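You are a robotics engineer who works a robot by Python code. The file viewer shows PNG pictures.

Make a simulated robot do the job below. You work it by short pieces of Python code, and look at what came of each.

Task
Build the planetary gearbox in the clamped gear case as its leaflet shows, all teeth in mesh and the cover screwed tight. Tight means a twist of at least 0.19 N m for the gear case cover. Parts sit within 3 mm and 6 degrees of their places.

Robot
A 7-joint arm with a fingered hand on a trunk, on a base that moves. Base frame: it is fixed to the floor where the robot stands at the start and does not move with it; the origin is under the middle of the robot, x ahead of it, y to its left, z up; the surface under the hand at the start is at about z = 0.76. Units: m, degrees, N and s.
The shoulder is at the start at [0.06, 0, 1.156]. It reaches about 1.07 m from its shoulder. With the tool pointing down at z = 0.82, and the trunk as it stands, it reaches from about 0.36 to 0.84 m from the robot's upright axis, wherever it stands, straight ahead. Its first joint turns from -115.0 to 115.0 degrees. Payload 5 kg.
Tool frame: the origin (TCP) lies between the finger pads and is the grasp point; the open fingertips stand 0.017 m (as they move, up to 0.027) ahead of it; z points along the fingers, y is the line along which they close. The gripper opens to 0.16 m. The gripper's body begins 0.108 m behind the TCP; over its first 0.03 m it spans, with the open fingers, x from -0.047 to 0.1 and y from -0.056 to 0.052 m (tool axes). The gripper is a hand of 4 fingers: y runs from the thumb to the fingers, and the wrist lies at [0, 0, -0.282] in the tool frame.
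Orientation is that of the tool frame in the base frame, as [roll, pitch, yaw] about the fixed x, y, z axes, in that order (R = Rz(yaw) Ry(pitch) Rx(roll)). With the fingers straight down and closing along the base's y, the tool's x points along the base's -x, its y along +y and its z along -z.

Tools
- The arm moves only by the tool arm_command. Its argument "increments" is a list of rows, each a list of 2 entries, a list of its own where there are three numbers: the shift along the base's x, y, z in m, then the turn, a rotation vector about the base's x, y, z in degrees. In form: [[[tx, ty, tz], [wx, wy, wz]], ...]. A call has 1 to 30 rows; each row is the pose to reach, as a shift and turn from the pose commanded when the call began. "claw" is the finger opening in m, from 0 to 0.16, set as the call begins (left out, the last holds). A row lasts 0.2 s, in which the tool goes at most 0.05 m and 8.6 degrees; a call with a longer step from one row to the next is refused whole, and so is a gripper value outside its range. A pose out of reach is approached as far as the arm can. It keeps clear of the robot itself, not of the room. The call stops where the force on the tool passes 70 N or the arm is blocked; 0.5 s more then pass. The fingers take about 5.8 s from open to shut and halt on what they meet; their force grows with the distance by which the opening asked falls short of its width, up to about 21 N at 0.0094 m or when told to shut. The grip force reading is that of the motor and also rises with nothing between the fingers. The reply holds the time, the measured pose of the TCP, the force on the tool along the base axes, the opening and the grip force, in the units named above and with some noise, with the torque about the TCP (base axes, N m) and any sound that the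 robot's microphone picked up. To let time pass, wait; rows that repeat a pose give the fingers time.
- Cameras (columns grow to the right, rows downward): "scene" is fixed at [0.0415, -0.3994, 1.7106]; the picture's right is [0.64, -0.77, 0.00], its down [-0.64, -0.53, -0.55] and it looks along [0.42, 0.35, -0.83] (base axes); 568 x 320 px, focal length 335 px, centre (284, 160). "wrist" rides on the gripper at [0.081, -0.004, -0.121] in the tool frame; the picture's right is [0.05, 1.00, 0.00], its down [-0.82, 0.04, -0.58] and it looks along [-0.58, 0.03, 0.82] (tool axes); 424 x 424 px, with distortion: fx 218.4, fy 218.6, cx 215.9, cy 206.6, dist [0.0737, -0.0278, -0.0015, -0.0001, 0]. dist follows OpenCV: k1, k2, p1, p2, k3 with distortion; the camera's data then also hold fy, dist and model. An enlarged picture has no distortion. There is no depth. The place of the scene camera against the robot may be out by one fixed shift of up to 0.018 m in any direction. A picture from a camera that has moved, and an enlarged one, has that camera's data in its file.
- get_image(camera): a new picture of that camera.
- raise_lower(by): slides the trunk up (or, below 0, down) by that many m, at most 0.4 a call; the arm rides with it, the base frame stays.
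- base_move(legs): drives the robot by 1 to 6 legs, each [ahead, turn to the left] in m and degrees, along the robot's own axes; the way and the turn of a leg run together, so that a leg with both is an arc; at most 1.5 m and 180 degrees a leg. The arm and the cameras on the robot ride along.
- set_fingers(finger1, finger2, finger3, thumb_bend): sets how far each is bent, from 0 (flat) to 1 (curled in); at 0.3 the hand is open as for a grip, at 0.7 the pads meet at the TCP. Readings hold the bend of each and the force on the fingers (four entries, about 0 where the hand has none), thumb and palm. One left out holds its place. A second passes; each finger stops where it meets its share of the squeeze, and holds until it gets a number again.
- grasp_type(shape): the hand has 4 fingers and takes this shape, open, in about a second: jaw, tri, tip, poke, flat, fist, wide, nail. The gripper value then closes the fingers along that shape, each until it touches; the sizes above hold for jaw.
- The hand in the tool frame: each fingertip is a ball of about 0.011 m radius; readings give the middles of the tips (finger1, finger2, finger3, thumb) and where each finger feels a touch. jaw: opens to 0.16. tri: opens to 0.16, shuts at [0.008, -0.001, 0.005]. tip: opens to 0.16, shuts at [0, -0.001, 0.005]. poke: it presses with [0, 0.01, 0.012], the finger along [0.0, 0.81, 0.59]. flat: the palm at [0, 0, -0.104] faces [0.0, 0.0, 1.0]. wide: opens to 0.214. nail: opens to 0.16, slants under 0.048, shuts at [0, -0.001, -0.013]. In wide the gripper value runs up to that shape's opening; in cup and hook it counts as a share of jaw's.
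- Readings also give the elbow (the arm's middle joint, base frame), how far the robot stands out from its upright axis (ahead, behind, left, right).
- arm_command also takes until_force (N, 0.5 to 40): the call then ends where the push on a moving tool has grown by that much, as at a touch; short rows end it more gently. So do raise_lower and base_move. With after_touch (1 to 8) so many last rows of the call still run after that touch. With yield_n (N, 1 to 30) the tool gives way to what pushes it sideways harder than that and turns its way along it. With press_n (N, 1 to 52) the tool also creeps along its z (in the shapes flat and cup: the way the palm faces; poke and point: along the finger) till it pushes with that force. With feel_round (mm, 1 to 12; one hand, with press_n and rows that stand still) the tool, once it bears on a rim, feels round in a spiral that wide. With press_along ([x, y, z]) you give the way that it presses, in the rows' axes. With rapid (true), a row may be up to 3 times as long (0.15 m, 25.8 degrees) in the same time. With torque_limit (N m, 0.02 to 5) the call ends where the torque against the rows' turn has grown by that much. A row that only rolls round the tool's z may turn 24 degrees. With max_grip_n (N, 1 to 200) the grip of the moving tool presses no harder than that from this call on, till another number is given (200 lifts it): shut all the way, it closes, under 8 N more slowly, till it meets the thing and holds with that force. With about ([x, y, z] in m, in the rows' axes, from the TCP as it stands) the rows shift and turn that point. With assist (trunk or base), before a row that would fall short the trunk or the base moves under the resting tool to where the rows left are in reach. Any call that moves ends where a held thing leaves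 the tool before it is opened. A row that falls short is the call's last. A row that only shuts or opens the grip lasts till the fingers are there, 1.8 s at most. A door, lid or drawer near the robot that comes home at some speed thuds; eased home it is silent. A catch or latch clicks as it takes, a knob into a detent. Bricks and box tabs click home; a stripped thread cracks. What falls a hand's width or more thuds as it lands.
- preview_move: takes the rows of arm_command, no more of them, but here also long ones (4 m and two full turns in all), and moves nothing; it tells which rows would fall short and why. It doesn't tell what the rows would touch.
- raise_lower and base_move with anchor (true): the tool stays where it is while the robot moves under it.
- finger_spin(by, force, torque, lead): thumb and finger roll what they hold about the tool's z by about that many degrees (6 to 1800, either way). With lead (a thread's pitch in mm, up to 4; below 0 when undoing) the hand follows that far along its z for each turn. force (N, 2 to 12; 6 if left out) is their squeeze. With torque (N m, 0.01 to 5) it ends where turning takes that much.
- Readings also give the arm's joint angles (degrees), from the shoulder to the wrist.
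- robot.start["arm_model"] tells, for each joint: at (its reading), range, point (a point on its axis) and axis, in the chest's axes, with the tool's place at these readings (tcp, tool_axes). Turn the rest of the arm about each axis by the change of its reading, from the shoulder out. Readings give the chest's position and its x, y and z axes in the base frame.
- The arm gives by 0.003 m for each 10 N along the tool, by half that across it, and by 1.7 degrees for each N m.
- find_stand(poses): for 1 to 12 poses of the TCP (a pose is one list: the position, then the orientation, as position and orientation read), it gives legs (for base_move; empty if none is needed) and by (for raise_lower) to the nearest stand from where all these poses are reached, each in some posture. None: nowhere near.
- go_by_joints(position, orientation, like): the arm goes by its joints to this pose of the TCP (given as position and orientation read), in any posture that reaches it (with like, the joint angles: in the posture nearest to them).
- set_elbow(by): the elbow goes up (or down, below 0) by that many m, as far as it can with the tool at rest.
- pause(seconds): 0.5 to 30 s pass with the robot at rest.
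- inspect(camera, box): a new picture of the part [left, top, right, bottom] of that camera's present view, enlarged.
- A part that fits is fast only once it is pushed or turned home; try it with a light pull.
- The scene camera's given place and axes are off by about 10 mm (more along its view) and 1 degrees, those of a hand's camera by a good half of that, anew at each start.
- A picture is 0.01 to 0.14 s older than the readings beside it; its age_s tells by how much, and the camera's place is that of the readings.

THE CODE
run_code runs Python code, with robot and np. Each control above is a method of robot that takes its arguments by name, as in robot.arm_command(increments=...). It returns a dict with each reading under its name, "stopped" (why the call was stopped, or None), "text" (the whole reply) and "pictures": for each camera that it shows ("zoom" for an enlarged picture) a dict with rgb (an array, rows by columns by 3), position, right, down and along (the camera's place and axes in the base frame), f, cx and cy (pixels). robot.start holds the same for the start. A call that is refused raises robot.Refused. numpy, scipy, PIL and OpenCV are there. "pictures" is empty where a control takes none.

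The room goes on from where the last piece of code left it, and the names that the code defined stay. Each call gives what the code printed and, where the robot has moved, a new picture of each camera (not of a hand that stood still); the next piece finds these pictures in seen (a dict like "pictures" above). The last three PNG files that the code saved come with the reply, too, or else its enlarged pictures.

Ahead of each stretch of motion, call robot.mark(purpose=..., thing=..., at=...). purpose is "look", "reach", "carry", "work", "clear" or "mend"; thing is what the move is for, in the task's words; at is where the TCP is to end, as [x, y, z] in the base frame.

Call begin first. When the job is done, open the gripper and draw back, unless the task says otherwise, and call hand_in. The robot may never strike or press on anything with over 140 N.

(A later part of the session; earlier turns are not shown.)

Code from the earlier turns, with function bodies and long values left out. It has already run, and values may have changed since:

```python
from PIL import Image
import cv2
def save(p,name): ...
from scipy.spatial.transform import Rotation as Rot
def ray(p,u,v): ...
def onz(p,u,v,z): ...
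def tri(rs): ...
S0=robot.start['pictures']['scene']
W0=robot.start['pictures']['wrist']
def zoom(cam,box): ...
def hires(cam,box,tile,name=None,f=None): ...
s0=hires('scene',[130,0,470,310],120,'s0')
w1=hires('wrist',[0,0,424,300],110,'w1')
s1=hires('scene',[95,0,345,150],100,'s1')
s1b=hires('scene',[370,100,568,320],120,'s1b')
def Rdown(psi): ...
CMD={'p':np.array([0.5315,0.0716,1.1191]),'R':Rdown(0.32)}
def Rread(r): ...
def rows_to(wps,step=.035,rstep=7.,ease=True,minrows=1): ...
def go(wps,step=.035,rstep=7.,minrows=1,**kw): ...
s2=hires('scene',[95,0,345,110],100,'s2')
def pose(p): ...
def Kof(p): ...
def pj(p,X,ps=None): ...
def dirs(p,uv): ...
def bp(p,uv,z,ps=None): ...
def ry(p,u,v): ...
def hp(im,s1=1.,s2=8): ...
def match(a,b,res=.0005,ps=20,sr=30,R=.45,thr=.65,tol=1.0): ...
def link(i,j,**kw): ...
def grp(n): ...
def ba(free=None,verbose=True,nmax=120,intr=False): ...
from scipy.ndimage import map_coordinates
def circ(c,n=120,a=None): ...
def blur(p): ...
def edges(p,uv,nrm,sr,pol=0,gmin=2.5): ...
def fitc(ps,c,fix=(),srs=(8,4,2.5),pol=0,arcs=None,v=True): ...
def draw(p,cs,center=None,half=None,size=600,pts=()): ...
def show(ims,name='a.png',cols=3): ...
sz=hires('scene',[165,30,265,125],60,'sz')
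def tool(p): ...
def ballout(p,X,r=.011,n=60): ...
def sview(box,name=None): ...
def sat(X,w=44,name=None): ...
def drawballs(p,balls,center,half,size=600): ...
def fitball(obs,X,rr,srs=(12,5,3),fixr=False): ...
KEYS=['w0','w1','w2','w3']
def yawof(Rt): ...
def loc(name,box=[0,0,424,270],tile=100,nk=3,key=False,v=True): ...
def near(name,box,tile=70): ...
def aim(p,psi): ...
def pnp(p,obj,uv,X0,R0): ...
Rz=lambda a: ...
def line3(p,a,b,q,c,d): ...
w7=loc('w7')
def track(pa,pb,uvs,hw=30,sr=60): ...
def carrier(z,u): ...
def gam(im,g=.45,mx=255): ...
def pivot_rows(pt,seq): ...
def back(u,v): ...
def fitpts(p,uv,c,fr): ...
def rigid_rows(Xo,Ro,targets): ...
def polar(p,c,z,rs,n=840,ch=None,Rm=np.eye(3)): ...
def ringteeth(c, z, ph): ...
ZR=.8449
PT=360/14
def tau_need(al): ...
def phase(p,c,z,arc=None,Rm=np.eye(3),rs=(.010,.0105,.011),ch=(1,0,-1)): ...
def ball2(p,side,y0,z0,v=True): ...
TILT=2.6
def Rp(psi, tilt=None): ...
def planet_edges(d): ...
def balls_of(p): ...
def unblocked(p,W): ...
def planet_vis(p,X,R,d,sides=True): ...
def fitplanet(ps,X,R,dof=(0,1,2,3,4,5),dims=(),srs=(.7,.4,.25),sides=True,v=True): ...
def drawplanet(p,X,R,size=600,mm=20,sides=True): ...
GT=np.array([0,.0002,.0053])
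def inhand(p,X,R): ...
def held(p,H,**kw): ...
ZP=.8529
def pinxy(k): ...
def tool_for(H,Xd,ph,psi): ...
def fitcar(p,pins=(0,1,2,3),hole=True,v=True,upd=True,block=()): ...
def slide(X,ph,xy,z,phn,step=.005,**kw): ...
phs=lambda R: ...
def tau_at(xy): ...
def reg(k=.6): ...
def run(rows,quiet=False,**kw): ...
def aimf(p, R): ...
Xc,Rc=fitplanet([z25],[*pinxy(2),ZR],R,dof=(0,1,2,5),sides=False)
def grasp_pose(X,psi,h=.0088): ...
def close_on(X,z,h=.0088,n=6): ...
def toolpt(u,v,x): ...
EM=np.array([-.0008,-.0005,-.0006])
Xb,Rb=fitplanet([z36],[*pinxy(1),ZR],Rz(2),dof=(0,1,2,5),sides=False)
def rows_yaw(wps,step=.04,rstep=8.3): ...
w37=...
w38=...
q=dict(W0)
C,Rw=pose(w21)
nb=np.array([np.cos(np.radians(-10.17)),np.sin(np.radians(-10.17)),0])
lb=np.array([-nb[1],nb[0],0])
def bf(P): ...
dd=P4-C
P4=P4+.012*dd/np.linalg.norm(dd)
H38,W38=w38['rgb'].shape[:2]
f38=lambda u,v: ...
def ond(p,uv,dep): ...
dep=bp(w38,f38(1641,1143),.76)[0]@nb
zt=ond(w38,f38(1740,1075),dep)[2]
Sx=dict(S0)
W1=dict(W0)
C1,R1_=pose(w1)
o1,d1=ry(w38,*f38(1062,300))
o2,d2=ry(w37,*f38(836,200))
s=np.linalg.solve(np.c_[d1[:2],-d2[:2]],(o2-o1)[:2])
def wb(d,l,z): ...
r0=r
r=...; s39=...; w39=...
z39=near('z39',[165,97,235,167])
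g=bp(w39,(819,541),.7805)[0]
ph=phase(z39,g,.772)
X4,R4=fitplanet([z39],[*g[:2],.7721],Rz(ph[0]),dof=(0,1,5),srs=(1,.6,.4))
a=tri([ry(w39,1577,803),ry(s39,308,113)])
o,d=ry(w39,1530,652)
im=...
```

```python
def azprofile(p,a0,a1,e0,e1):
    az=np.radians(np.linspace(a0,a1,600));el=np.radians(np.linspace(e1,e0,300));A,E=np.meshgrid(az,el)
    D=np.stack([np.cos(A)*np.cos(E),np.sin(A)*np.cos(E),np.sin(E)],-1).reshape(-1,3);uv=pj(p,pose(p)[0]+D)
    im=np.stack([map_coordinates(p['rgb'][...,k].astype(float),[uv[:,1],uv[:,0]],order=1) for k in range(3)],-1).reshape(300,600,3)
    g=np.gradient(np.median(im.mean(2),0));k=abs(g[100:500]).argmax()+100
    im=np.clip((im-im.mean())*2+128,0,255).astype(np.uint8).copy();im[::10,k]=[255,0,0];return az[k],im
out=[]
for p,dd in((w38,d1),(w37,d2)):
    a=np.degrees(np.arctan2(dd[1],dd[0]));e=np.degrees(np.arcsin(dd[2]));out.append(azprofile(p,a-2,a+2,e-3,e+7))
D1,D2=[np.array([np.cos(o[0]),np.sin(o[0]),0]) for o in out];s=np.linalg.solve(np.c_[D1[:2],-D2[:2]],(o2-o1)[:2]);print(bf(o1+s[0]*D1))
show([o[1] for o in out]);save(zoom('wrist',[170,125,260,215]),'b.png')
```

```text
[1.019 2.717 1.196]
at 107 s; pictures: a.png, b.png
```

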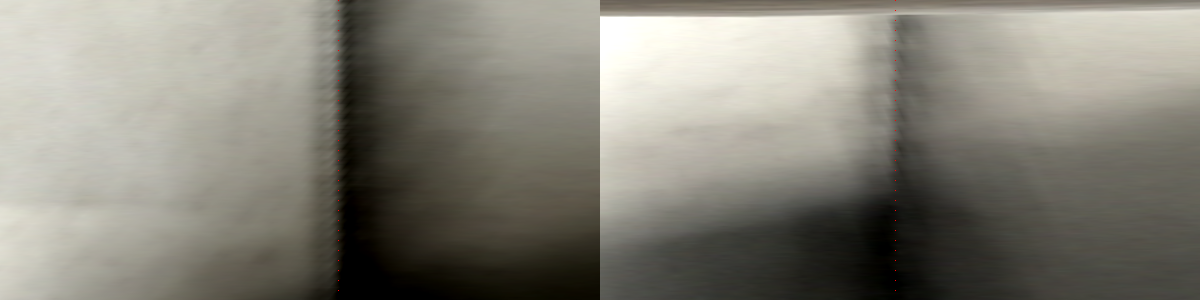

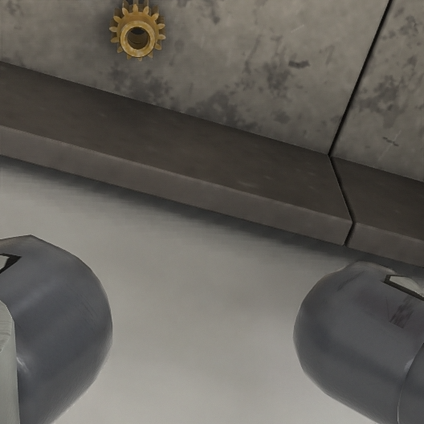

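```python
def seg(a,b,r0,r1,n=4): return [[*(np.array(a)*(1-s)+np.array(b)*s),r0*(1-s)+r1*s] for s in np.linspace(0,1,n)]
HS=[];HN=[]
def add(n,l): HS.extend(l);HN.extend([n]*len(l))
add('thumb',seg((0,-.026,.004),(0,-.036,-.019),.0125,.017,3)+seg((0,-.036,-.019),(0,-.06,-.053),.017,.02,3)+seg((0,-.06,-.053),(0,-.04,-.115),.02,.019))
add('f2',seg((0,.024,.0065),(0,.042,-.0125),.0102,.014,3)+seg((0,.042,-.0125),(0,.055,-.05),.014,.016,3)+seg((0,.055,-.05),(0,.04,-.115),.016,.015))
for x in(-.03,.03):
    add('idle%+d'%(x*100),seg((x,.125,-.014),(x,.04,-.115),.0115,.016,8)+seg((x,.094,.005),(x,.075,-.06),.0115,.015,5))
    add('body',[[x,.035,-.125,.018],[x,-.005,-.125,.018],[x*.6,-.032,-.128,.024],[x*.6,.02,-.155,.025],[x*.5,-.022,-.155,.028]])
add('cam',[[.087,-.004,-.128,.022],[.06,-.004,-.135,.012]])
add('flange',[[0,0,-.19,.04],[0,0,-.23,.045]]);add('wrist',[[0,0,-.282,.06]])
HS=np.array(HS);HN=np.array(HN+['forearm']*6)
def Rq(psi,pitch,tilt=None): return Rdown(psi)@Rot.from_euler('y',-pitch,degrees=True).as_matrix()@Rot.from_euler('x',-(TILT if tilt is None else tilt),degrees=True).as_matrix()
SH=np.array([.2345,.1622,1.1555])+.06*np.array([.941,-.3384,0])
def spheres(t,R):
    P=t+HS[:,:3]@R.T;w=P[-1];d=SH-w;L=min(np.linalg.norm(d),.78);u=d/np.linalg.norm(d);up=np.array([0,0,1.])-u*u[2];up/=np.linalg.norm(up)
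    e=u*L/2+up*np.sqrt(.392**2-L*L/4)*.9;e/=np.linalg.norm(e)
    return np.vstack([P,w+np.outer(np.linspace(.03,.2,6),e)]),np.r_[HS[:,3],[.053]*6]
def segd(P,a,b):
    a=np.array(a);b=np.array(b);s=np.clip((P-a)@(b-a)/((b-a)@(b-a)),0,1);return np.linalg.norm(P-a-s[:,None]*(b-a),axis=1)
def clear(t,R):
    P,rr=spheres(t,R);d,l,z=P@nb,P@lb,P[:,2];DZ=np.c_[d,z];pos=lambda a:np.maximum(a,0)
    return {'wall':1.016-d-rr,'rail':np.hypot(pos(1.002-d),pos(z-.83))-rr,
     'card':np.hypot(segd(DZ,(.687,.765),(.838,1.026)),pos(l-.145))-rr,'card2':np.hypot(segd(DZ,(.755,.765),(.907,1.026)),pos(.246-l))-rr,
     'strut':np.hypot(segd(DZ,(.868,.763),(.808,.975)),l-.061)-rr}
def report(t,R): return ' '.join(f'{k}:{HN[v.argmin()]} {v.min()*1e3:.0f}' for k,v in clear(t,R).items())
for psi in(0,5,10.4):
    for pit in(9,12,15):
        R=Rq(psi,pit);t=X4+[0,0,.0088]-R@GT;print(psi,pit,report(t,R))
```

```text
0 9 wall:body 17 rail:idle-3 9 card:forearm 30 card2:idle+3 121 strut:cam 17
0 12 wall:idle-3 23 rail:idle-3 9 card:forearm 21 card2:idle+3 121 strut:cam 11
0 15 wall:idle-3 24 rail:idle-3 10 card:wrist 9 card2:idle+3 121 strut:cam 6
5 9 wall:body 15 rail:thumb 5 card:forearm 31 card2:idle+3 116 strut:cam 24
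5 12 wall:thumb 21 rail:thumb 7 card:forearm 23 card2:idle+3 116 strut:cam 19
5 15 wall:thumb 24 rail:thumb 10 card:wrist 11 card2:idle+3 117 strut:cam 16
10.4 9 wall:body 11 rail:thumb -1 card:forearm 31 card2:idle+3 112 strut:cam 33
10.4 12 wall:thumb 15 rail:thumb 2 card:forearm 24 card2:idle+3 112 strut:cam 29
10.4 15 wall:thumb 18 rail:thumb 4 card:forearm 14 card2:idle+3 113 strut:cam 26
at 107 s; pictures: none, as the robot has not moved
```

```python
from scipy.optimize import minimize
from scipy.interpolate import PchipInterpolator
Rg=Rq(2,10.5);tg=X4+[0,0,.0088]-Rg@GT
ZS=np.array([.80,.85,.90,.95,1.0,1.085]);end=[tg@nb-.002,tg@lb,2,10.5];st=[.92,.07,4.4,0]
def path(x): return PchipInterpolator(ZS,np.vstack([end,x.reshape(4,4)*[.01,.01,5,3],st]))
zz=np.linspace(.80,1.085,40)
def cost(x):
    Y=path(x)(zz);c=0
    for z,y in zip(zz,Y):
        m=np.concatenate(list(clear(wb(y[0],y[1],z),Rq(y[2],y[3])).values()));c+=np.exp(-(m-.012)/.004).sum()
    return c+.6*(np.diff(Y/[.01,.01,5,3],axis=0)**2).sum()
x0=(np.array([[.965,.075,4,8],[.958,.08,10,4],[.945,.08,10,2],[.935,.075,8,0]])/[.01,.01,5,3]).ravel()
s=minimize(cost,x0,method='L-BFGS-B',options=dict(maxiter=40));PP=path(s.x)
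for z in np.arange(1.08,.799,-.02):
    y=PP(z);print(round(z,2),np.round(y,3),report(wb(y[0],y[1],z),Rq(y[2],y[3])))
```

```text
1.08 [0.921 0.07  4.273 0.379] wall:wrist 33 rail:thumb 243 card:idle+3 50 card2:idle-3 77 strut:f2 140
1.06 [0.926 0.072 3.903 1.712] wall:wrist 35 rail:thumb 223 card:idle+3 38 card2:idle-3 62 strut:idle+3 131
1.04 [0.929 0.073 3.713 2.718] wall:wrist 36 rail:thumb 203 card:idle+3 32 card2:idle-3 49 strut:idle+3 123
1.02 [0.933 0.074 3.644 3.354] wall:wrist 36 rail:thumb 183 card:idle+3 33 card2:idle-3 41 strut:idle+3 118
1.0 [0.935 0.075 3.634 3.576] wall:wrist 35 rail:thumb 163 card:idle+3 34 card2:idle-3 40 strut:idle+3 114
0.98 [0.938 0.075 5.847 3.323] wall:wrist 30 rail:thumb 143 card:idle+3 31 card2:idle-3 43 strut:idle+3 106
0.96 [ 0.94   0.075 10.798  2.933] wall:wrist 25 rail:thumb 123 card:idle+3 27 card2:idle-3 45 strut:idle+3 96
0.94 [ 0.94   0.075 17.233  2.898] wall:wrist 23 rail:thumb 104 card:cam 22 card2:idle-3 47 strut:idle+3 82
0.92 [ 0.938  0.074 27.501  3.173] wall:thumb 22 rail:thumb 85 card:cam 14 card2:idle-3 49 strut:idle+3 62
0.9 [ 0.937  0.073 33.156  3.63 ] wall:thumb 18 rail:thumb 68 card:cam 15 card2:idle-3 55 strut:idle+3 48
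0.88 [ 0.936  0.072 30.3    4.844] wall:thumb 22 rail:thumb 54 card:cam 18 card2:idle-3 60 strut:idle+3 46
0.86 [ 0.936  0.07  24.162  6.684] wall:thumb 30 rail:thumb 44 card:cam 20 card2:idle-3 69 strut:idle+3 47
0.84 [ 0.937  0.07  17.843  8.141] wall:thumb 36 rail:thumb 38 card:cam 24 card2:idle+3 78 strut:cam 38
0.82 [ 0.949  0.071 10.493  9.385] wall:body 32 rail:thumb 26 card:flange 37 card2:idle+3 87 strut:cam 27
0.8 [ 0.967  0.072  2.    10.5  ] wall:body 22 rail:thumb 12 card:forearm 36 card2:idle+3 112 strut:cam 19
at 107 s; pictures: none, as the robot has not moved
```

```python
def abs_rows(wps): return [[list(map(float,p-CMD['p'])),list(map(float,Rot.from_matrix(R@CMD['R'].T).as_rotvec(degrees=True)))] for p,R in wps]
def slot(z): y=PP(z);return wb(y[0],y[1],z),Rq(min(y[2],31),y[3])
zl=[1.078,1.062,1.04,1.018,.998,.98,.964,.95,.938,.926,.914,.902,.89,.878,.866,.853,.84,.828,.817,.808,.802,.80]
CMD['e']=EM.copy()
rows=abs_rows([aim(*slot(z)) for z in zl])
pv=robot.preview_move(increments=rows)['text'];print(len(rows),pv)
if pv.startswith('every'):
    r=run(rows);print(r['elbow'])
    KEYS.append('w39')
    w40=loc('w40',nk=1);z40=near('z40',[150,110,280,230]);save(w40,'a.png')
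    X4,R4=fitplanet([z40],X4,R4,dof=(0,1,5),srs=(1,.6,.3));fitplanet([z40],X4,R4)
    t,Rt=tool(z40);print(Rt.T@(X4+[0,0,.0088]-t)-GT,report(t,Rt))
    s40=hires('scene',[300,0,480,130],100,'s40');save(s40,'b.png')
```

```text
22 every row is in reach
fingertips at the last pose, as now bent (base frame): [[0.927, 0.023, 0.816], [0.965, -0.075, 0.795], [0.986, 0.026, 0.827], [0.967, -0.125, 0.796]]
stopped=None; t=112.1; position=[0.9648, -0.1, 0.8003]; orientation=[177.5, 10.4, -177.6]; ft_force=[0.6, 0.3, 0.1]; moment=[-0.01, -0.03, -0.01]; grip_width=0.025; finger_force=0.1; finger forces=[0.1, 0.0, 0.0, 0.0, 0.1, 0.0]; fingertips=[[0.0302, 0.125, -0.0138], [0.0009, 0.0245, 0.0068], [-0.03, 0.1247, -0.0155], [0.0005, -0.0265, 0.005]]; joint angles=[1.6, 60.6, -1.5, 71.3, -0.2, 46.9, -135.5]
    {"joints allow a turn about the tool's z of": [350.0, -60.0]}
   cmd [ 0.9653 -0.0989  0.8006]
[0.6192, 0.0099, 1.3106]
w40 {'w39': 107} [0.08] tcp [964.81 -98.07 800.64] yaw 2.83 tilt [10.13  2.82] -read [0.3 2.1 0.6] -cmd [-0.5  0.8  0. ]
planet [967.53 -99.16 772.1 ] phase 10.58 lean [0. 0.] n 196 med 0.46 {}
planet [967.09 -99.22 772.63] phase 10.50 lean [0.65 0.03] n 193 med 0.43 {}
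[ 0.0009 -0.0022  0.0145] wall:body 22 rail:thumb 12 card:forearm 37 card2:idle+3 110 strut:cam 19
at 112 s; pictures: scene, wrist, a.png, b.png
```

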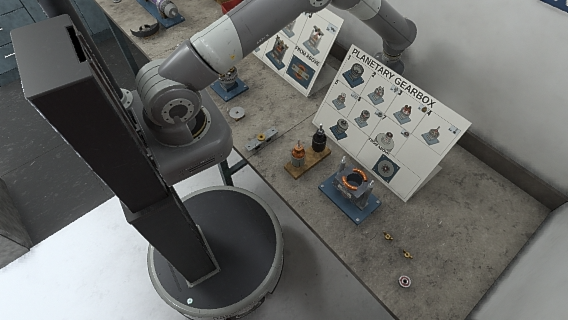

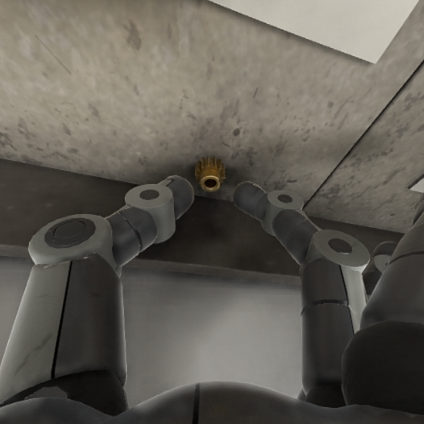

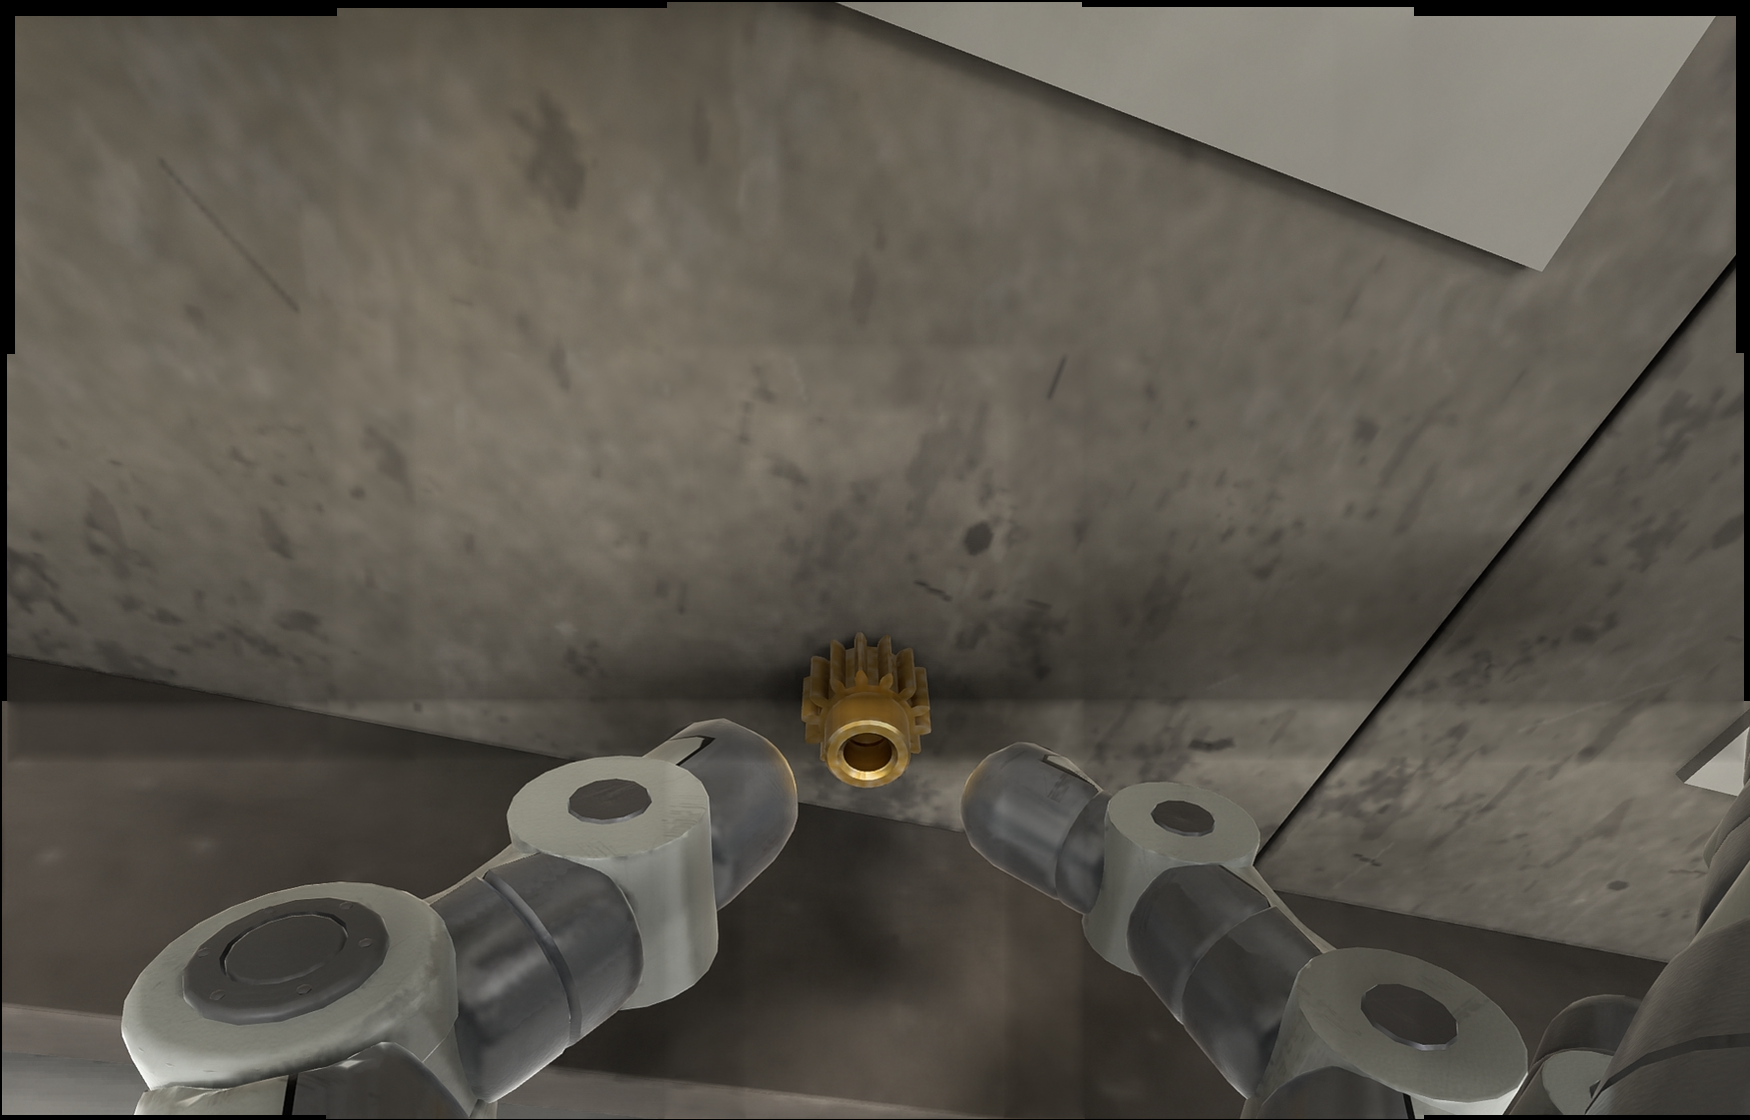

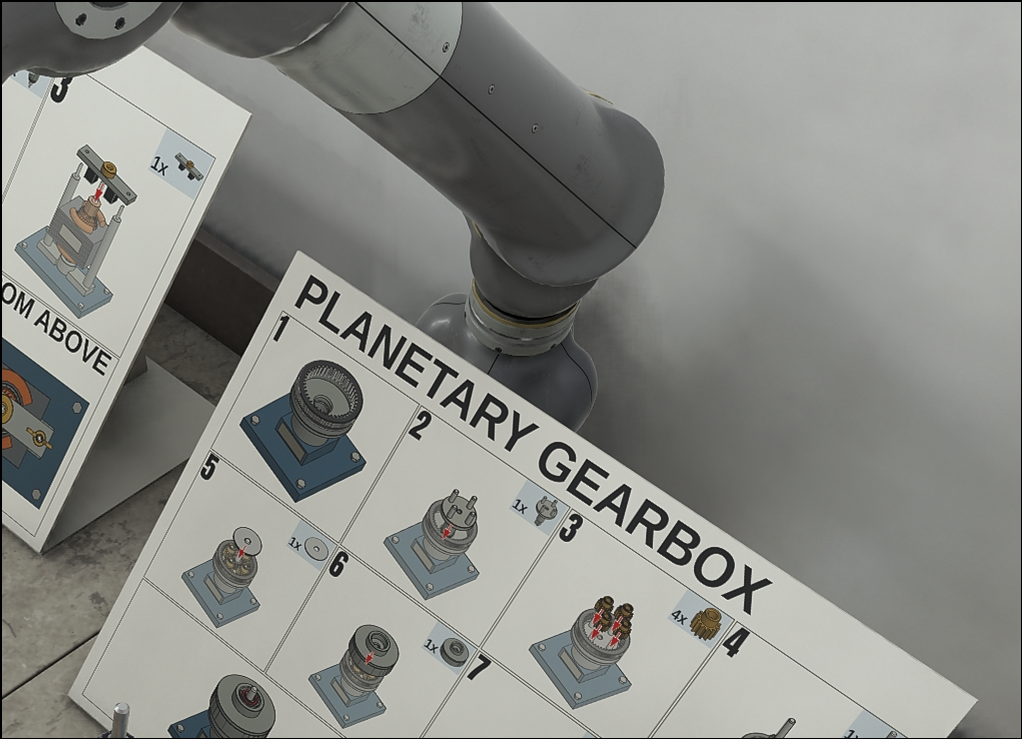

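```python
d=X4+[0,0,.009]-(t+Rt@GT)
r=run([[list(map(float,d*s)),[0,0,0]] for s in(.4,.8,1)],claw=.022)
w41=loc('w41',nk=1);z41=near('z41',[150,120,280,240]);save(z41,'a.png')
X4,R4=fitplanet([z41],X4,R4,dof=(0,1,5));fitplanet([z41],X4,R4)
t,Rt=tool(z41);print(Rt.T@(X4+[0,0,.0088]-t)-GT,report(t,Rt))
```

```text
stopped=None; t=113.1; position=[0.966, -0.1021, 0.7882]; orientation=[177.5, 10.4, -177.6]; ft_force=[-0.4, -0.3, -0.5]; moment=[0.01, -0.01, 0.01]; grip_width=0.0216; finger_force=0.1; finger forces=[0.0, 0.0, 0.0, 0.0, 0.1, 0.0]; fingertips=[[0.0302, 0.125, -0.0138], [-0.0003, 0.0215, 0.0057], [-0.0296, 0.1245, -0.0146], [-0.0002, -0.0244, 0.0041]]; joint angles=[1.9, 62.2, -1.2, 70.3, -0.2, 46.2, -135.5]
    {"joints allow a turn about the tool's z of": [350.0, -60.0]}
   cmd [ 0.9671 -0.1005  0.7863]
w41 {'w39': 87} [0.08] tcp [ 966.08 -100.44  787.41] yaw 2.87 tilt [10.15  2.83] -read [-0.1  1.1  0. ] -cmd [-1.   0.   1.1]
planet [967.52 -99.24 772.1 ] phase 10.48 lean [0. 0.] n 178 med 0.47 {}
planet [966.66 -99.34 773.09] phase 10.63 lean [ 0.8  -0.24] n 195 med 0.64 {}
[-0.0003  0.0007  0.0014] wall:body 20 rail:thumb 9 card:forearm 29 card2:idle+3 119 strut:cam 18
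at 113 s; pictures: scene, wrist, a.png
```

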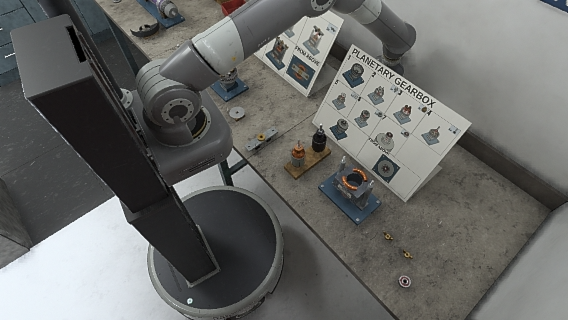

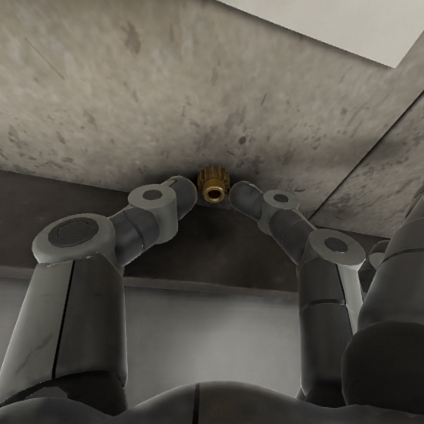

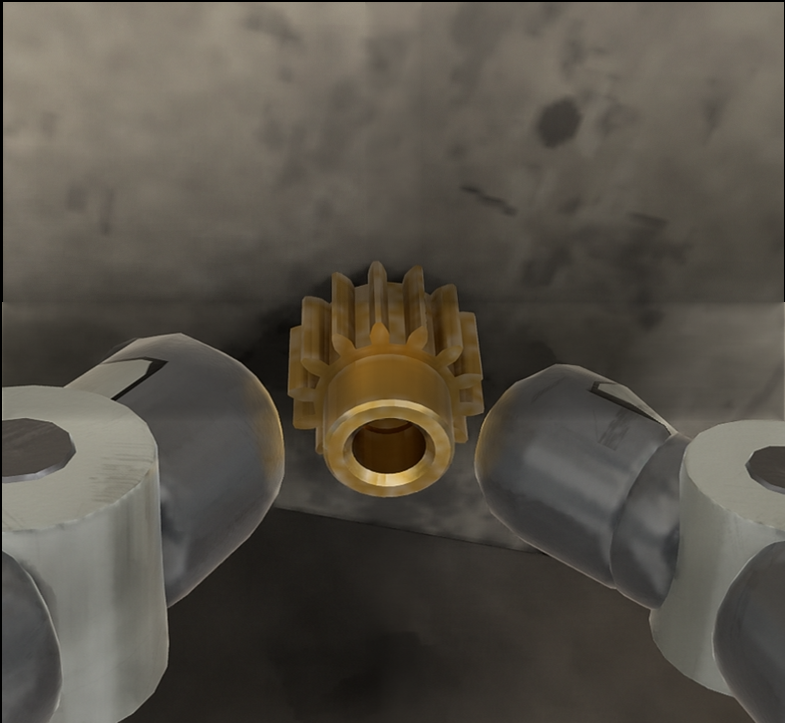

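```python
d=X4+[0,0,.009]-(t+Rt@GT)
r=run([[list(map(float,d*[.8,.8,.9])),[0,0,0]]]*2,claw=0,max_grip_n=6)
w42=loc('w42',nk=1);z42=near('z42',[175,150,255,230],80);
X,R=fitplanet([z42],X4,R4,dof=(0,1,5));fitplanet([z42],X,R);H=inhand(z42,X,R);print(H[0])
bt=ball2(z42,-1,-.018,.004);bf_=ball2(z42,1,.016,.0065);print(bt[0]-X,bf_[0]-X)
show([drawplanet(z42,X,R,800,24)])
```

```text
stopped=None; t=114.0; position=[0.9682, -0.1013, 0.7858]; orientation=[177.4, 10.3, -177.7]; ft_force=[0.9, -0.1, -0.4]; moment=[-0.01, 0.02, 0.02]; grip_width=0.0105; finger_force=6.1; finger forces=[0.0, 3.4, 0.0, 0.0, 3.1, 0.0]; fingertips=[[0.0304, 0.1241, -0.0141], [0.0, 0.0147, 0.0072], [-0.0298, 0.1222, -0.0113], [-0.0003, -0.019, 0.0041]]; joint angles=[1.8, 62.4, -1.2, 70.1, -0.2, 46.2, -135.4]
    {'touch': [None, [-0.0003, 0.0075, 0.0071], None, [0.0011, -0.009, 0.006]], "joints allow a turn about the tool's z of": [350.0, -60.0]}
   cmd [ 0.9675 -0.0999  0.7853]
w42 {'w39': 86} [0.08] tcp [966.87 -99.66 786.45] yaw 2.87 tilt [10.15  2.85] -read [-0.6  1.6  0.3] -cmd [-0.6  0.2  1.2]
planet [967.75 -99.83 772.1 ] phase 10.13 lean [0. 0.] n 101 med 0.54 {}
planet [967.07 -99.86 772.94] phase 10.39 lean [0.   0.21] n 106 med 0.53 {}
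[ 0.0017 -0.0008  0.0143]
ball -1 [-19.16   4.59] 0.34
ball 1 [16.03  7.32] 0.63
[ 0.0009 -0.0187  0.009 ] [-0.0004  0.0165  0.0078]
at 114 s; pictures: scene, wrist, a.png
```

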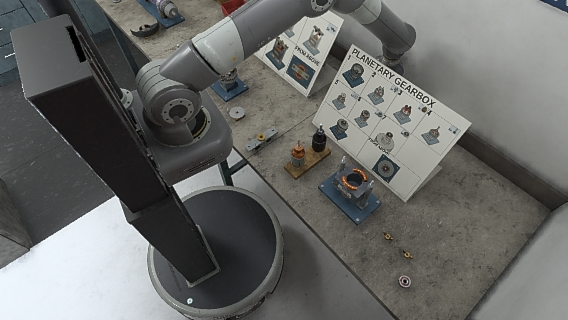

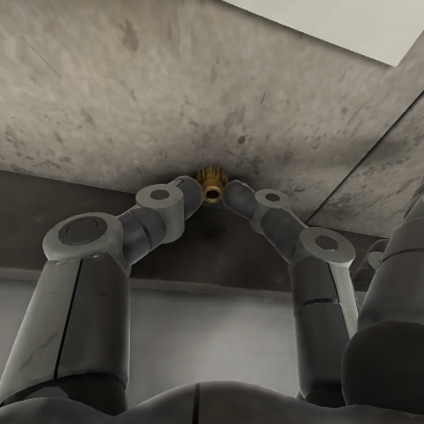

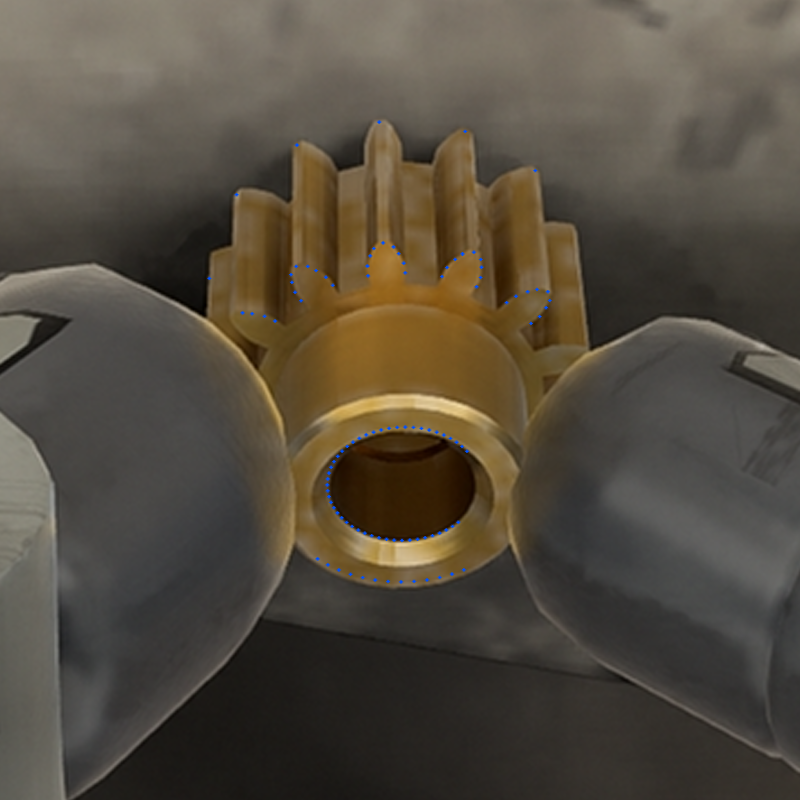

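```python
fitplanet([z41,z40],X4,R4,dof=(0,1,5),dims=('zh','rh','rb'))
X,R=fitplanet([z42],X,R,dof=(0,1,5));H=inhand(z42,X,R);H0=H
tp,Rt=tool_for(H,[*pinxy(3),ZP+.012+.005],tau_at(pinxy(3)),-8);print(tp,yawof(Rt))
robot.mark(purpose='carry',thing='fourth planet gear',at=[float(tp[0]),float(tp[1]),.866])
CMD['e']=EM.copy()
wps=[(CMD['p'],CMD['R']),(CMD['p']+[-.0005,0,.004],CMD['R'])]+[aim(*slot(z)) for z in [.80,.813,.827,.841,.855,.869,.883,.897,.911,.925,.939,.955,.973,.995,1.02,1.045,1.068]]
wps+=[aim(wb(.905,.078,1.085),Rq(3,1)),aim(wb(.885,.095,1.09),Rq(2,2)),aim(wb(.872,.105,1.09),Rq(2,3))]
r=run(abs_rows(wps))
ff=r['finger forces']
if not r['stopped'] and min(ff[1],ff[4])>4:
    rows=rows_to([aimf(wb(.77,.20,1.08),Rq(-1,6)),aimf(wb(.60,.41,.95),Rq(-5,10)),aimf(tp+[0,-.004,.02],Rt),aimf(tp,Rt)],step=.036)
    pv=robot.preview_move(increments=rows)['text'];print(len(rows),pv)
    if pv.startswith('every'):
        r=run(rows)
        w43=loc('w43');z43=near('z43',[130,120,300,270])
        X,R,H=held(z43,H,dof=(0,1,2,5));held(z43,H)
        save(z43,'a.png')
        print('off',(X[:2]-pinxy(3))*1e3,'need',tau_at(pinxy(3)))
```

```text
planet [967.49 -99.23 772.1 ] phase 10.43 lean [0. 0.] n 382 med 0.30 {'zh': 20.82, 'rh': 7.6, 'rb': 4.28}
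planet [967.66 -99.87 772.1 ] phase 9.95 lean [0. 0.] n 106 med 0.23 {}
[0.6351 0.3549 0.8843] -3.8660340779971434
stopped=None; t=118.9; position=[0.8781, -0.05, 1.0924]; orientation=[177.2, 3.3, -178.2]; ft_force=[0.0, -0.2, -0.5]; moment=[-0.01, 0.0, 0.02]; grip_width=0.0102; finger_force=5.5; finger forces=[0.0, 6.1, 0.0, 0.0, 5.9, 0.0]; fingertips=[[0.0304, 0.1023, 0.0022], [0.0003, 0.015, 0.0058], [-0.0298, 0.0995, 0.0028], [-0.0003, -0.019, 0.0041]]; joint angles=[-4.0, 29.8, -6.0, 80.8, -15.4, 80.1, -138.2]
    {'touch': [None, [-0.0001, 0.0071, 0.0076], None, [0.0002, -0.0089, 0.0055]], "joints allow a turn about the tool's z of": [360.0, -40.0]}
   cmd [ 0.8776 -0.0501  1.0906]
17 every row is in reach
fingertips at the last pose, as now bent (base frame): [[0.614, 0.459, 0.883], [0.638, 0.37, 0.88], [0.673, 0.452, 0.893], [0.635, 0.336, 0.881]]
stopped=None; t=122.8; position=[0.6347, 0.3556, 0.8862]; orientation=[177.0, 10.2, 175.1]; ft_force=[0.5, 0.8, 0.3]; moment=[0.02, -0.03, 0.02]; grip_width=0.011; finger_force=5.5; finger forces=[0.0, 6.2, 0.0, 0.0, 6.1, 0.1]; fingertips=[[0.0301, 0.1034, 0.0022], [-0.0007, 0.0162, 0.0066], [-0.0298, 0.0995, 0.0028], [0.0002, -0.0187, 0.0037]]; joint angles=[-51.4, 19.2, 3.1, 137.4, -24.8, 16.8, -35.5]
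    {'touch': [None, [-0.0009, 0.0077, 0.0055], None, [0.0008, -0.0081, 0.0051]], "joints allow a turn about the tool's z of": [260.0, -170.0]}
   cmd [0.6359 0.3554 0.8849]
w43 {'w11': 158, 'w13': 132, 'w18': 158} [0.07, 0.09, 0.09] tcp [634.51 355.11 886.65] yaw -4.52 tilt [10.32  2.06] -read [ 0.4 -0.  -0.4] -cmd [-1.4 -0.3  1.8]
planet [634.79 355.46 873.13] phase 1.97 lean [ 0.1  -0.55] n 107 med 0.58 {}
   in hand [ 2.14 -0.32 13.36] turned [ 0.1  -0.03  0.58]
planet [634.84 355.26 872.97] phase 23.73 lean [1.79 1.42] n 98 med 0.18 {}
   in hand [ 2.1  -0.52 13.51] turned [2.82 1.29 3.55]
off [-1.1071  0.8426] need 3.2142954236396974
at 123 s; pictures: scene, wrist, a.png
```

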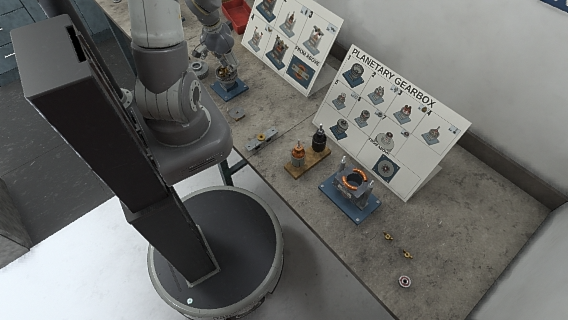

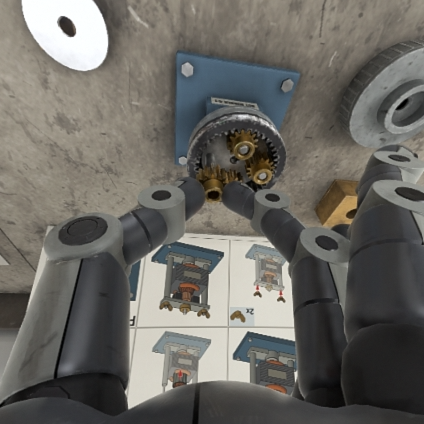

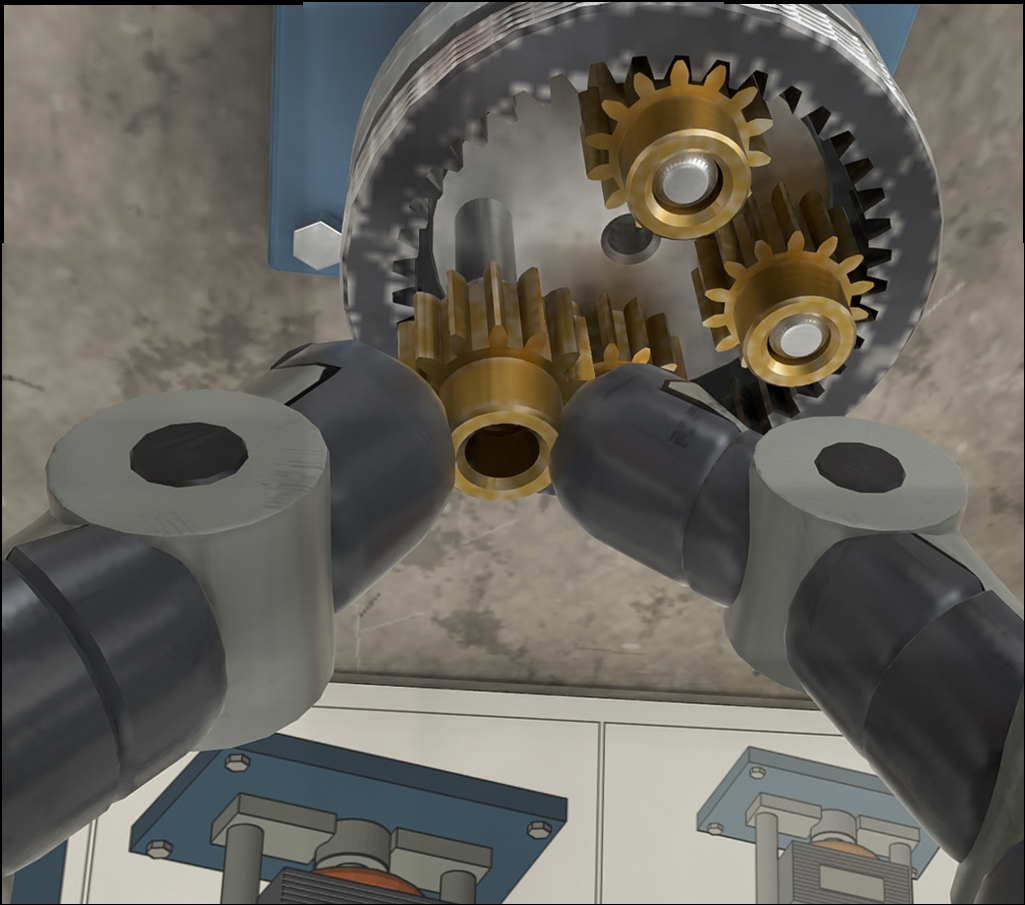

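```python
X,R,H=held(z43,H);X,R,H=held(z43,H)
Xc,Rc=fitplanet([z43],Xc,Rz(phs(Rc)),dof=(0,1,5),sides=False);Xb,Rb=fitplanet([z43],Xb,Rb,dof=(0,1,5),sides=False)
show([drawplanet(z43,X,R,700,24)],'b.png')
y0=np.degrees(np.arctan2(R[1,0],R[0,0]));tn=2.6;yn=y0+((tn-y0+PT/2)%PT-PT/2)
EM=np.array([-.0009,-.0003,.0006]);e=reg(.5)
zs=np.r_[X[2]-.002,np.linspace(X[2]-.005,ZR+.0075,5)]
r=run(rigid_rows(X,R,[(np.r_[pinxy(3),z]-e,Rz(yn)) for z in zs]),until_force=3)
w44=loc('w44');z44=near('z44',[130,120,300,270]);save(z44,'a.png')
X,R,H=held(z44,H,sides=False)
print('off',(X[:2]-pinxy(3))*1e3,'need',tau_at(X))
```

```text
planet [634.84 355.26 872.97] phase 23.73 lean [1.79 1.42] n 98 med 0.18 {}
   in hand [ 2.1  -0.52 13.51] turned [2.82 1.29 3.55]
planet [634.85 355.26 872.97] phase 23.73 lean [1.77 1.39] n 98 med 0.17 {}
   in hand [ 2.09 -0.52 13.52] turned [-0.03 -0.02 -0.  ]
planet [619.03 379.21 844.79] phase 2.91 lean [0. 0.] n 188 med 0.18 {}
planet [643.2  395.62 844.96] phase 0.30 lean [0. 0.] n 187 med 0.18 {}
stopped=None; t=124.3; position=[0.6356, 0.3555, 0.866]; orientation=[175.6, 12.2, 179.6]; ft_force=[0.8, -0.1, -0.6]; moment=[0.0, 0.04, 0.02]; grip_width=0.0111; finger_force=6.3; finger forces=[0.0, 6.1, 0.0, 0.0, 6.2, 0.0]; fingertips=[[0.0301, 0.1034, 0.0022], [-0.0007, 0.0162, 0.0066], [-0.0298, 0.0995, 0.0028], [0.0002, -0.0187, 0.0037]]; joint angles=[-54.1, 22.0, -0.8, 139.5, -27.2, 7.6, -33.4]
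    {'touch': [None, [-0.0016, 0.0067, 0.0064], None, [0.0003, -0.0085, 0.0058]], "joints allow a turn about the tool's z of": [310.0, -180.0]}
   cmd [0.6363 0.3544 0.8649]
w44 {'w11': 161, 'w13': 138, 'w18': 131} [0.09, 0.09, 0.08] tcp [635.75 353.95 865.17] yaw 0.45 tilt [12.12  4.2 ] -read [ 0.3 -1.1 -0.7] -cmd [-0.6 -0.4  0.3]
planet [636.83 354.54 850.91] phase 2.21 lean [0.64 0.03] n 95 med 0.18 {}
   in hand [ 1.97 -0.46 14.17] turned [-0.05  0.98  0.77]
off [ 0.9348 -0.0831] need 23.81875399832827
at 124 s; pictures: scene, wrist, b.png, a.png
```

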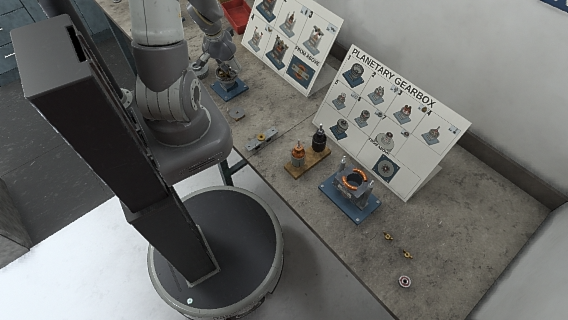

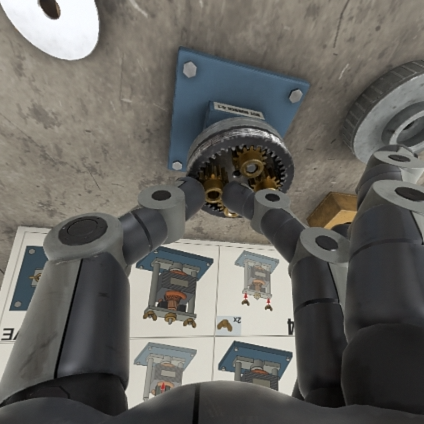

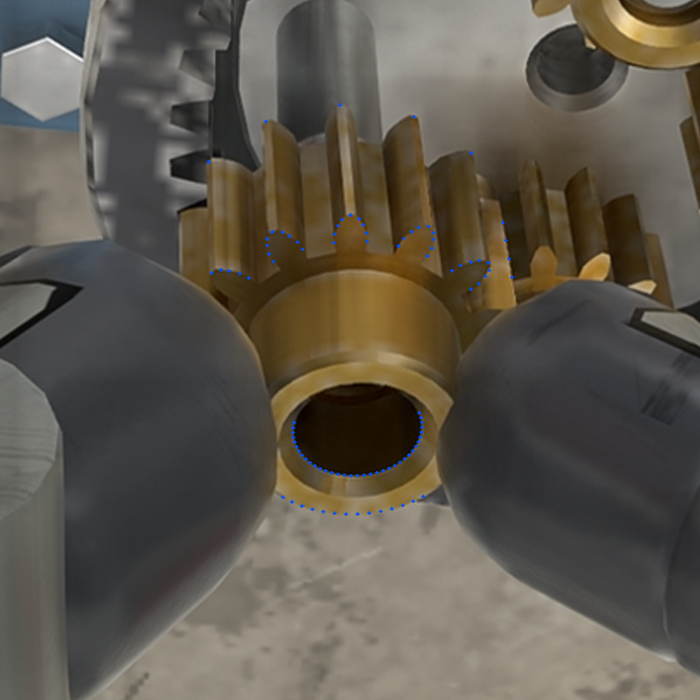

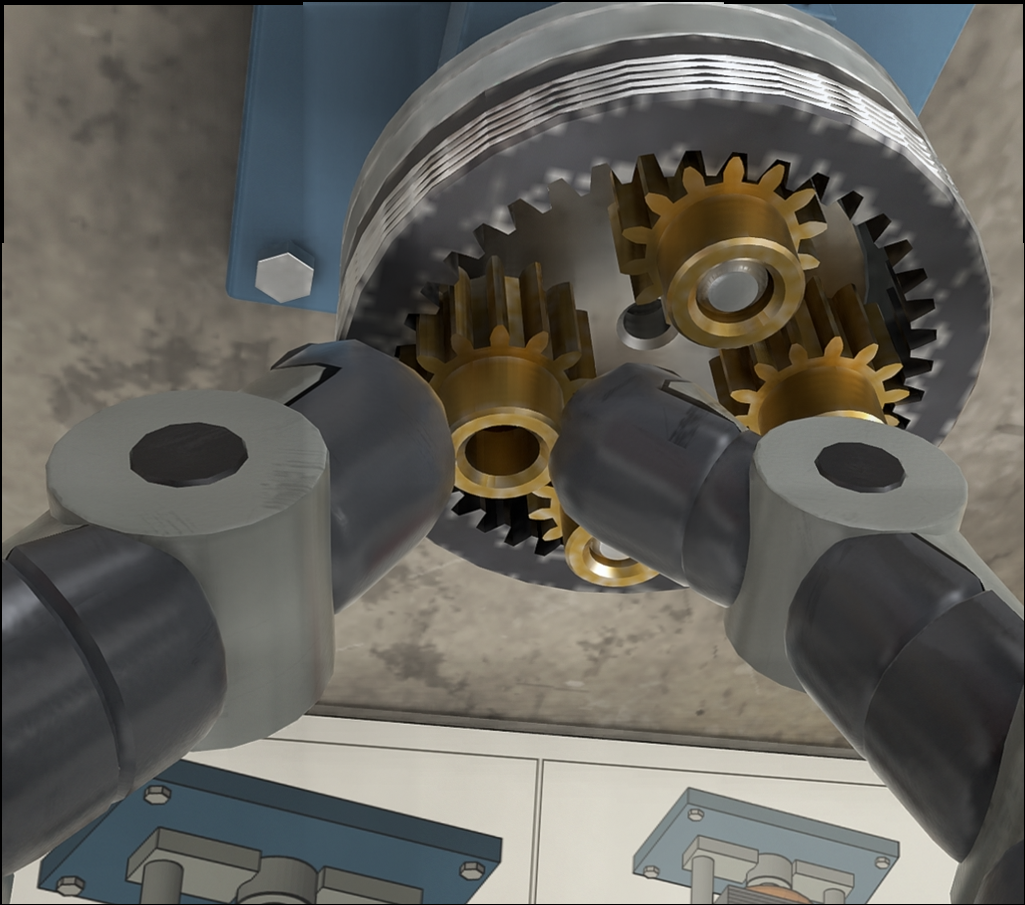

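```python
robot.mark(purpose='clear',thing='fourth planet gear',at=[0.64,0.365,0.91])
w_=Rot.from_matrix(Rdown(2)@CMD['R'].T).as_rotvec(degrees=True)
r=run([[list(map(float,s)),list(map(float,w_*k))] for s,k in(([0,0,0],0),([0,0,.001],0),([0,0,.008],0),([.001,.001,.022],.2),([.004,.006,.038],.5),([.008,.014,.048],.8),([.01,.02,.051],1))],claw=.021)
w45=loc('w45',key=True);z45=near('z45',[130,70,300,240]);save(z45,'a.png')
PL=[fitplanet([z45],[*pinxy(k),ZR],Rz(1.5),dof=(0,1,2,5),sides=False) for k in range(4)]
H37,W37=w37['rgb'].shape[:2];f37=lambda u,v:(W37-1-u,H37-1-v)
a=tri([ry(w38,*f38(512,1288)),ry(w37,*f37(1327,1202)),ry(s2,473,257)]);print(a)
cs=[[*a[0],.003],[*a[0][:2],a[0][2]-.002,.005],[*a[0][:2],.782,.012],[*a[0][:2],.770,.012],[*a[0][:2],.782,.005]]
show([draw(p,cs,pj(p,a[0]-[0,0,.035])[0],h) for p,h in((w38,70),(w7,170),(sz,90))],'b.png')
```

```text
stopped=None; t=126.8; position=[0.6467, 0.3742, 0.9158]; orientation=[179.8, 0.2, -178.4]; ft_force=[-0.9, 0.3, 0.0]; moment=[0.0, -0.04, 0.01]; grip_width=0.0197; finger_force=0.0; finger forces=[0.1, 0.0, 0.0, 0.0, 0.0, 0.0]; fingertips=[[0.0294, 0.1246, -0.0149], [0.0001, 0.0214, 0.0065], [-0.0297, 0.124, -0.0145], [-0.0001, -0.0226, 0.0032]]; joint angles=[-39.4, 21.4, 14.9, 125.8, -19.7, 39.1, -60.1]
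    {"joints allow a turn about the tool's z of": [290.0, -140.0]}
   cmd [0.6463 0.3744 0.9159]
w45 {'w11': 228, 'w18': 186, 'w13': 172} [0.08, 0.07, 0.08] tcp [646.33 374.54 915.79] yaw 1.65 tilt [0.23 0.13] -read [0.5 0.6 0.2] -cmd [-0.   0.2 -0.1]
planet [660.17 371.78 845.01] phase 0.90 lean [0. 0.] n 189 med 0.15 {}
planet [643.31 395.65 844.73] phase 0.30 lean [0. 0.] n 199 med 0.16 {}
planet [619.18 379.23 844.17] phase 2.96 lean [0. 0.] n 213 med 0.14 {}
planet [636.33 354.74 844.2 ] phase 0.07 lean [0. 0.] n 204 med 0.16 {}
(array([0.6384, 0.65  , 0.8288]), [np.float64(0.0008485920066427328), np.float64(0.00028294769354804395), np.float64(0.0006327795537523762)])
at 127 s; pictures: scene, wrist, a.png, b.png
```

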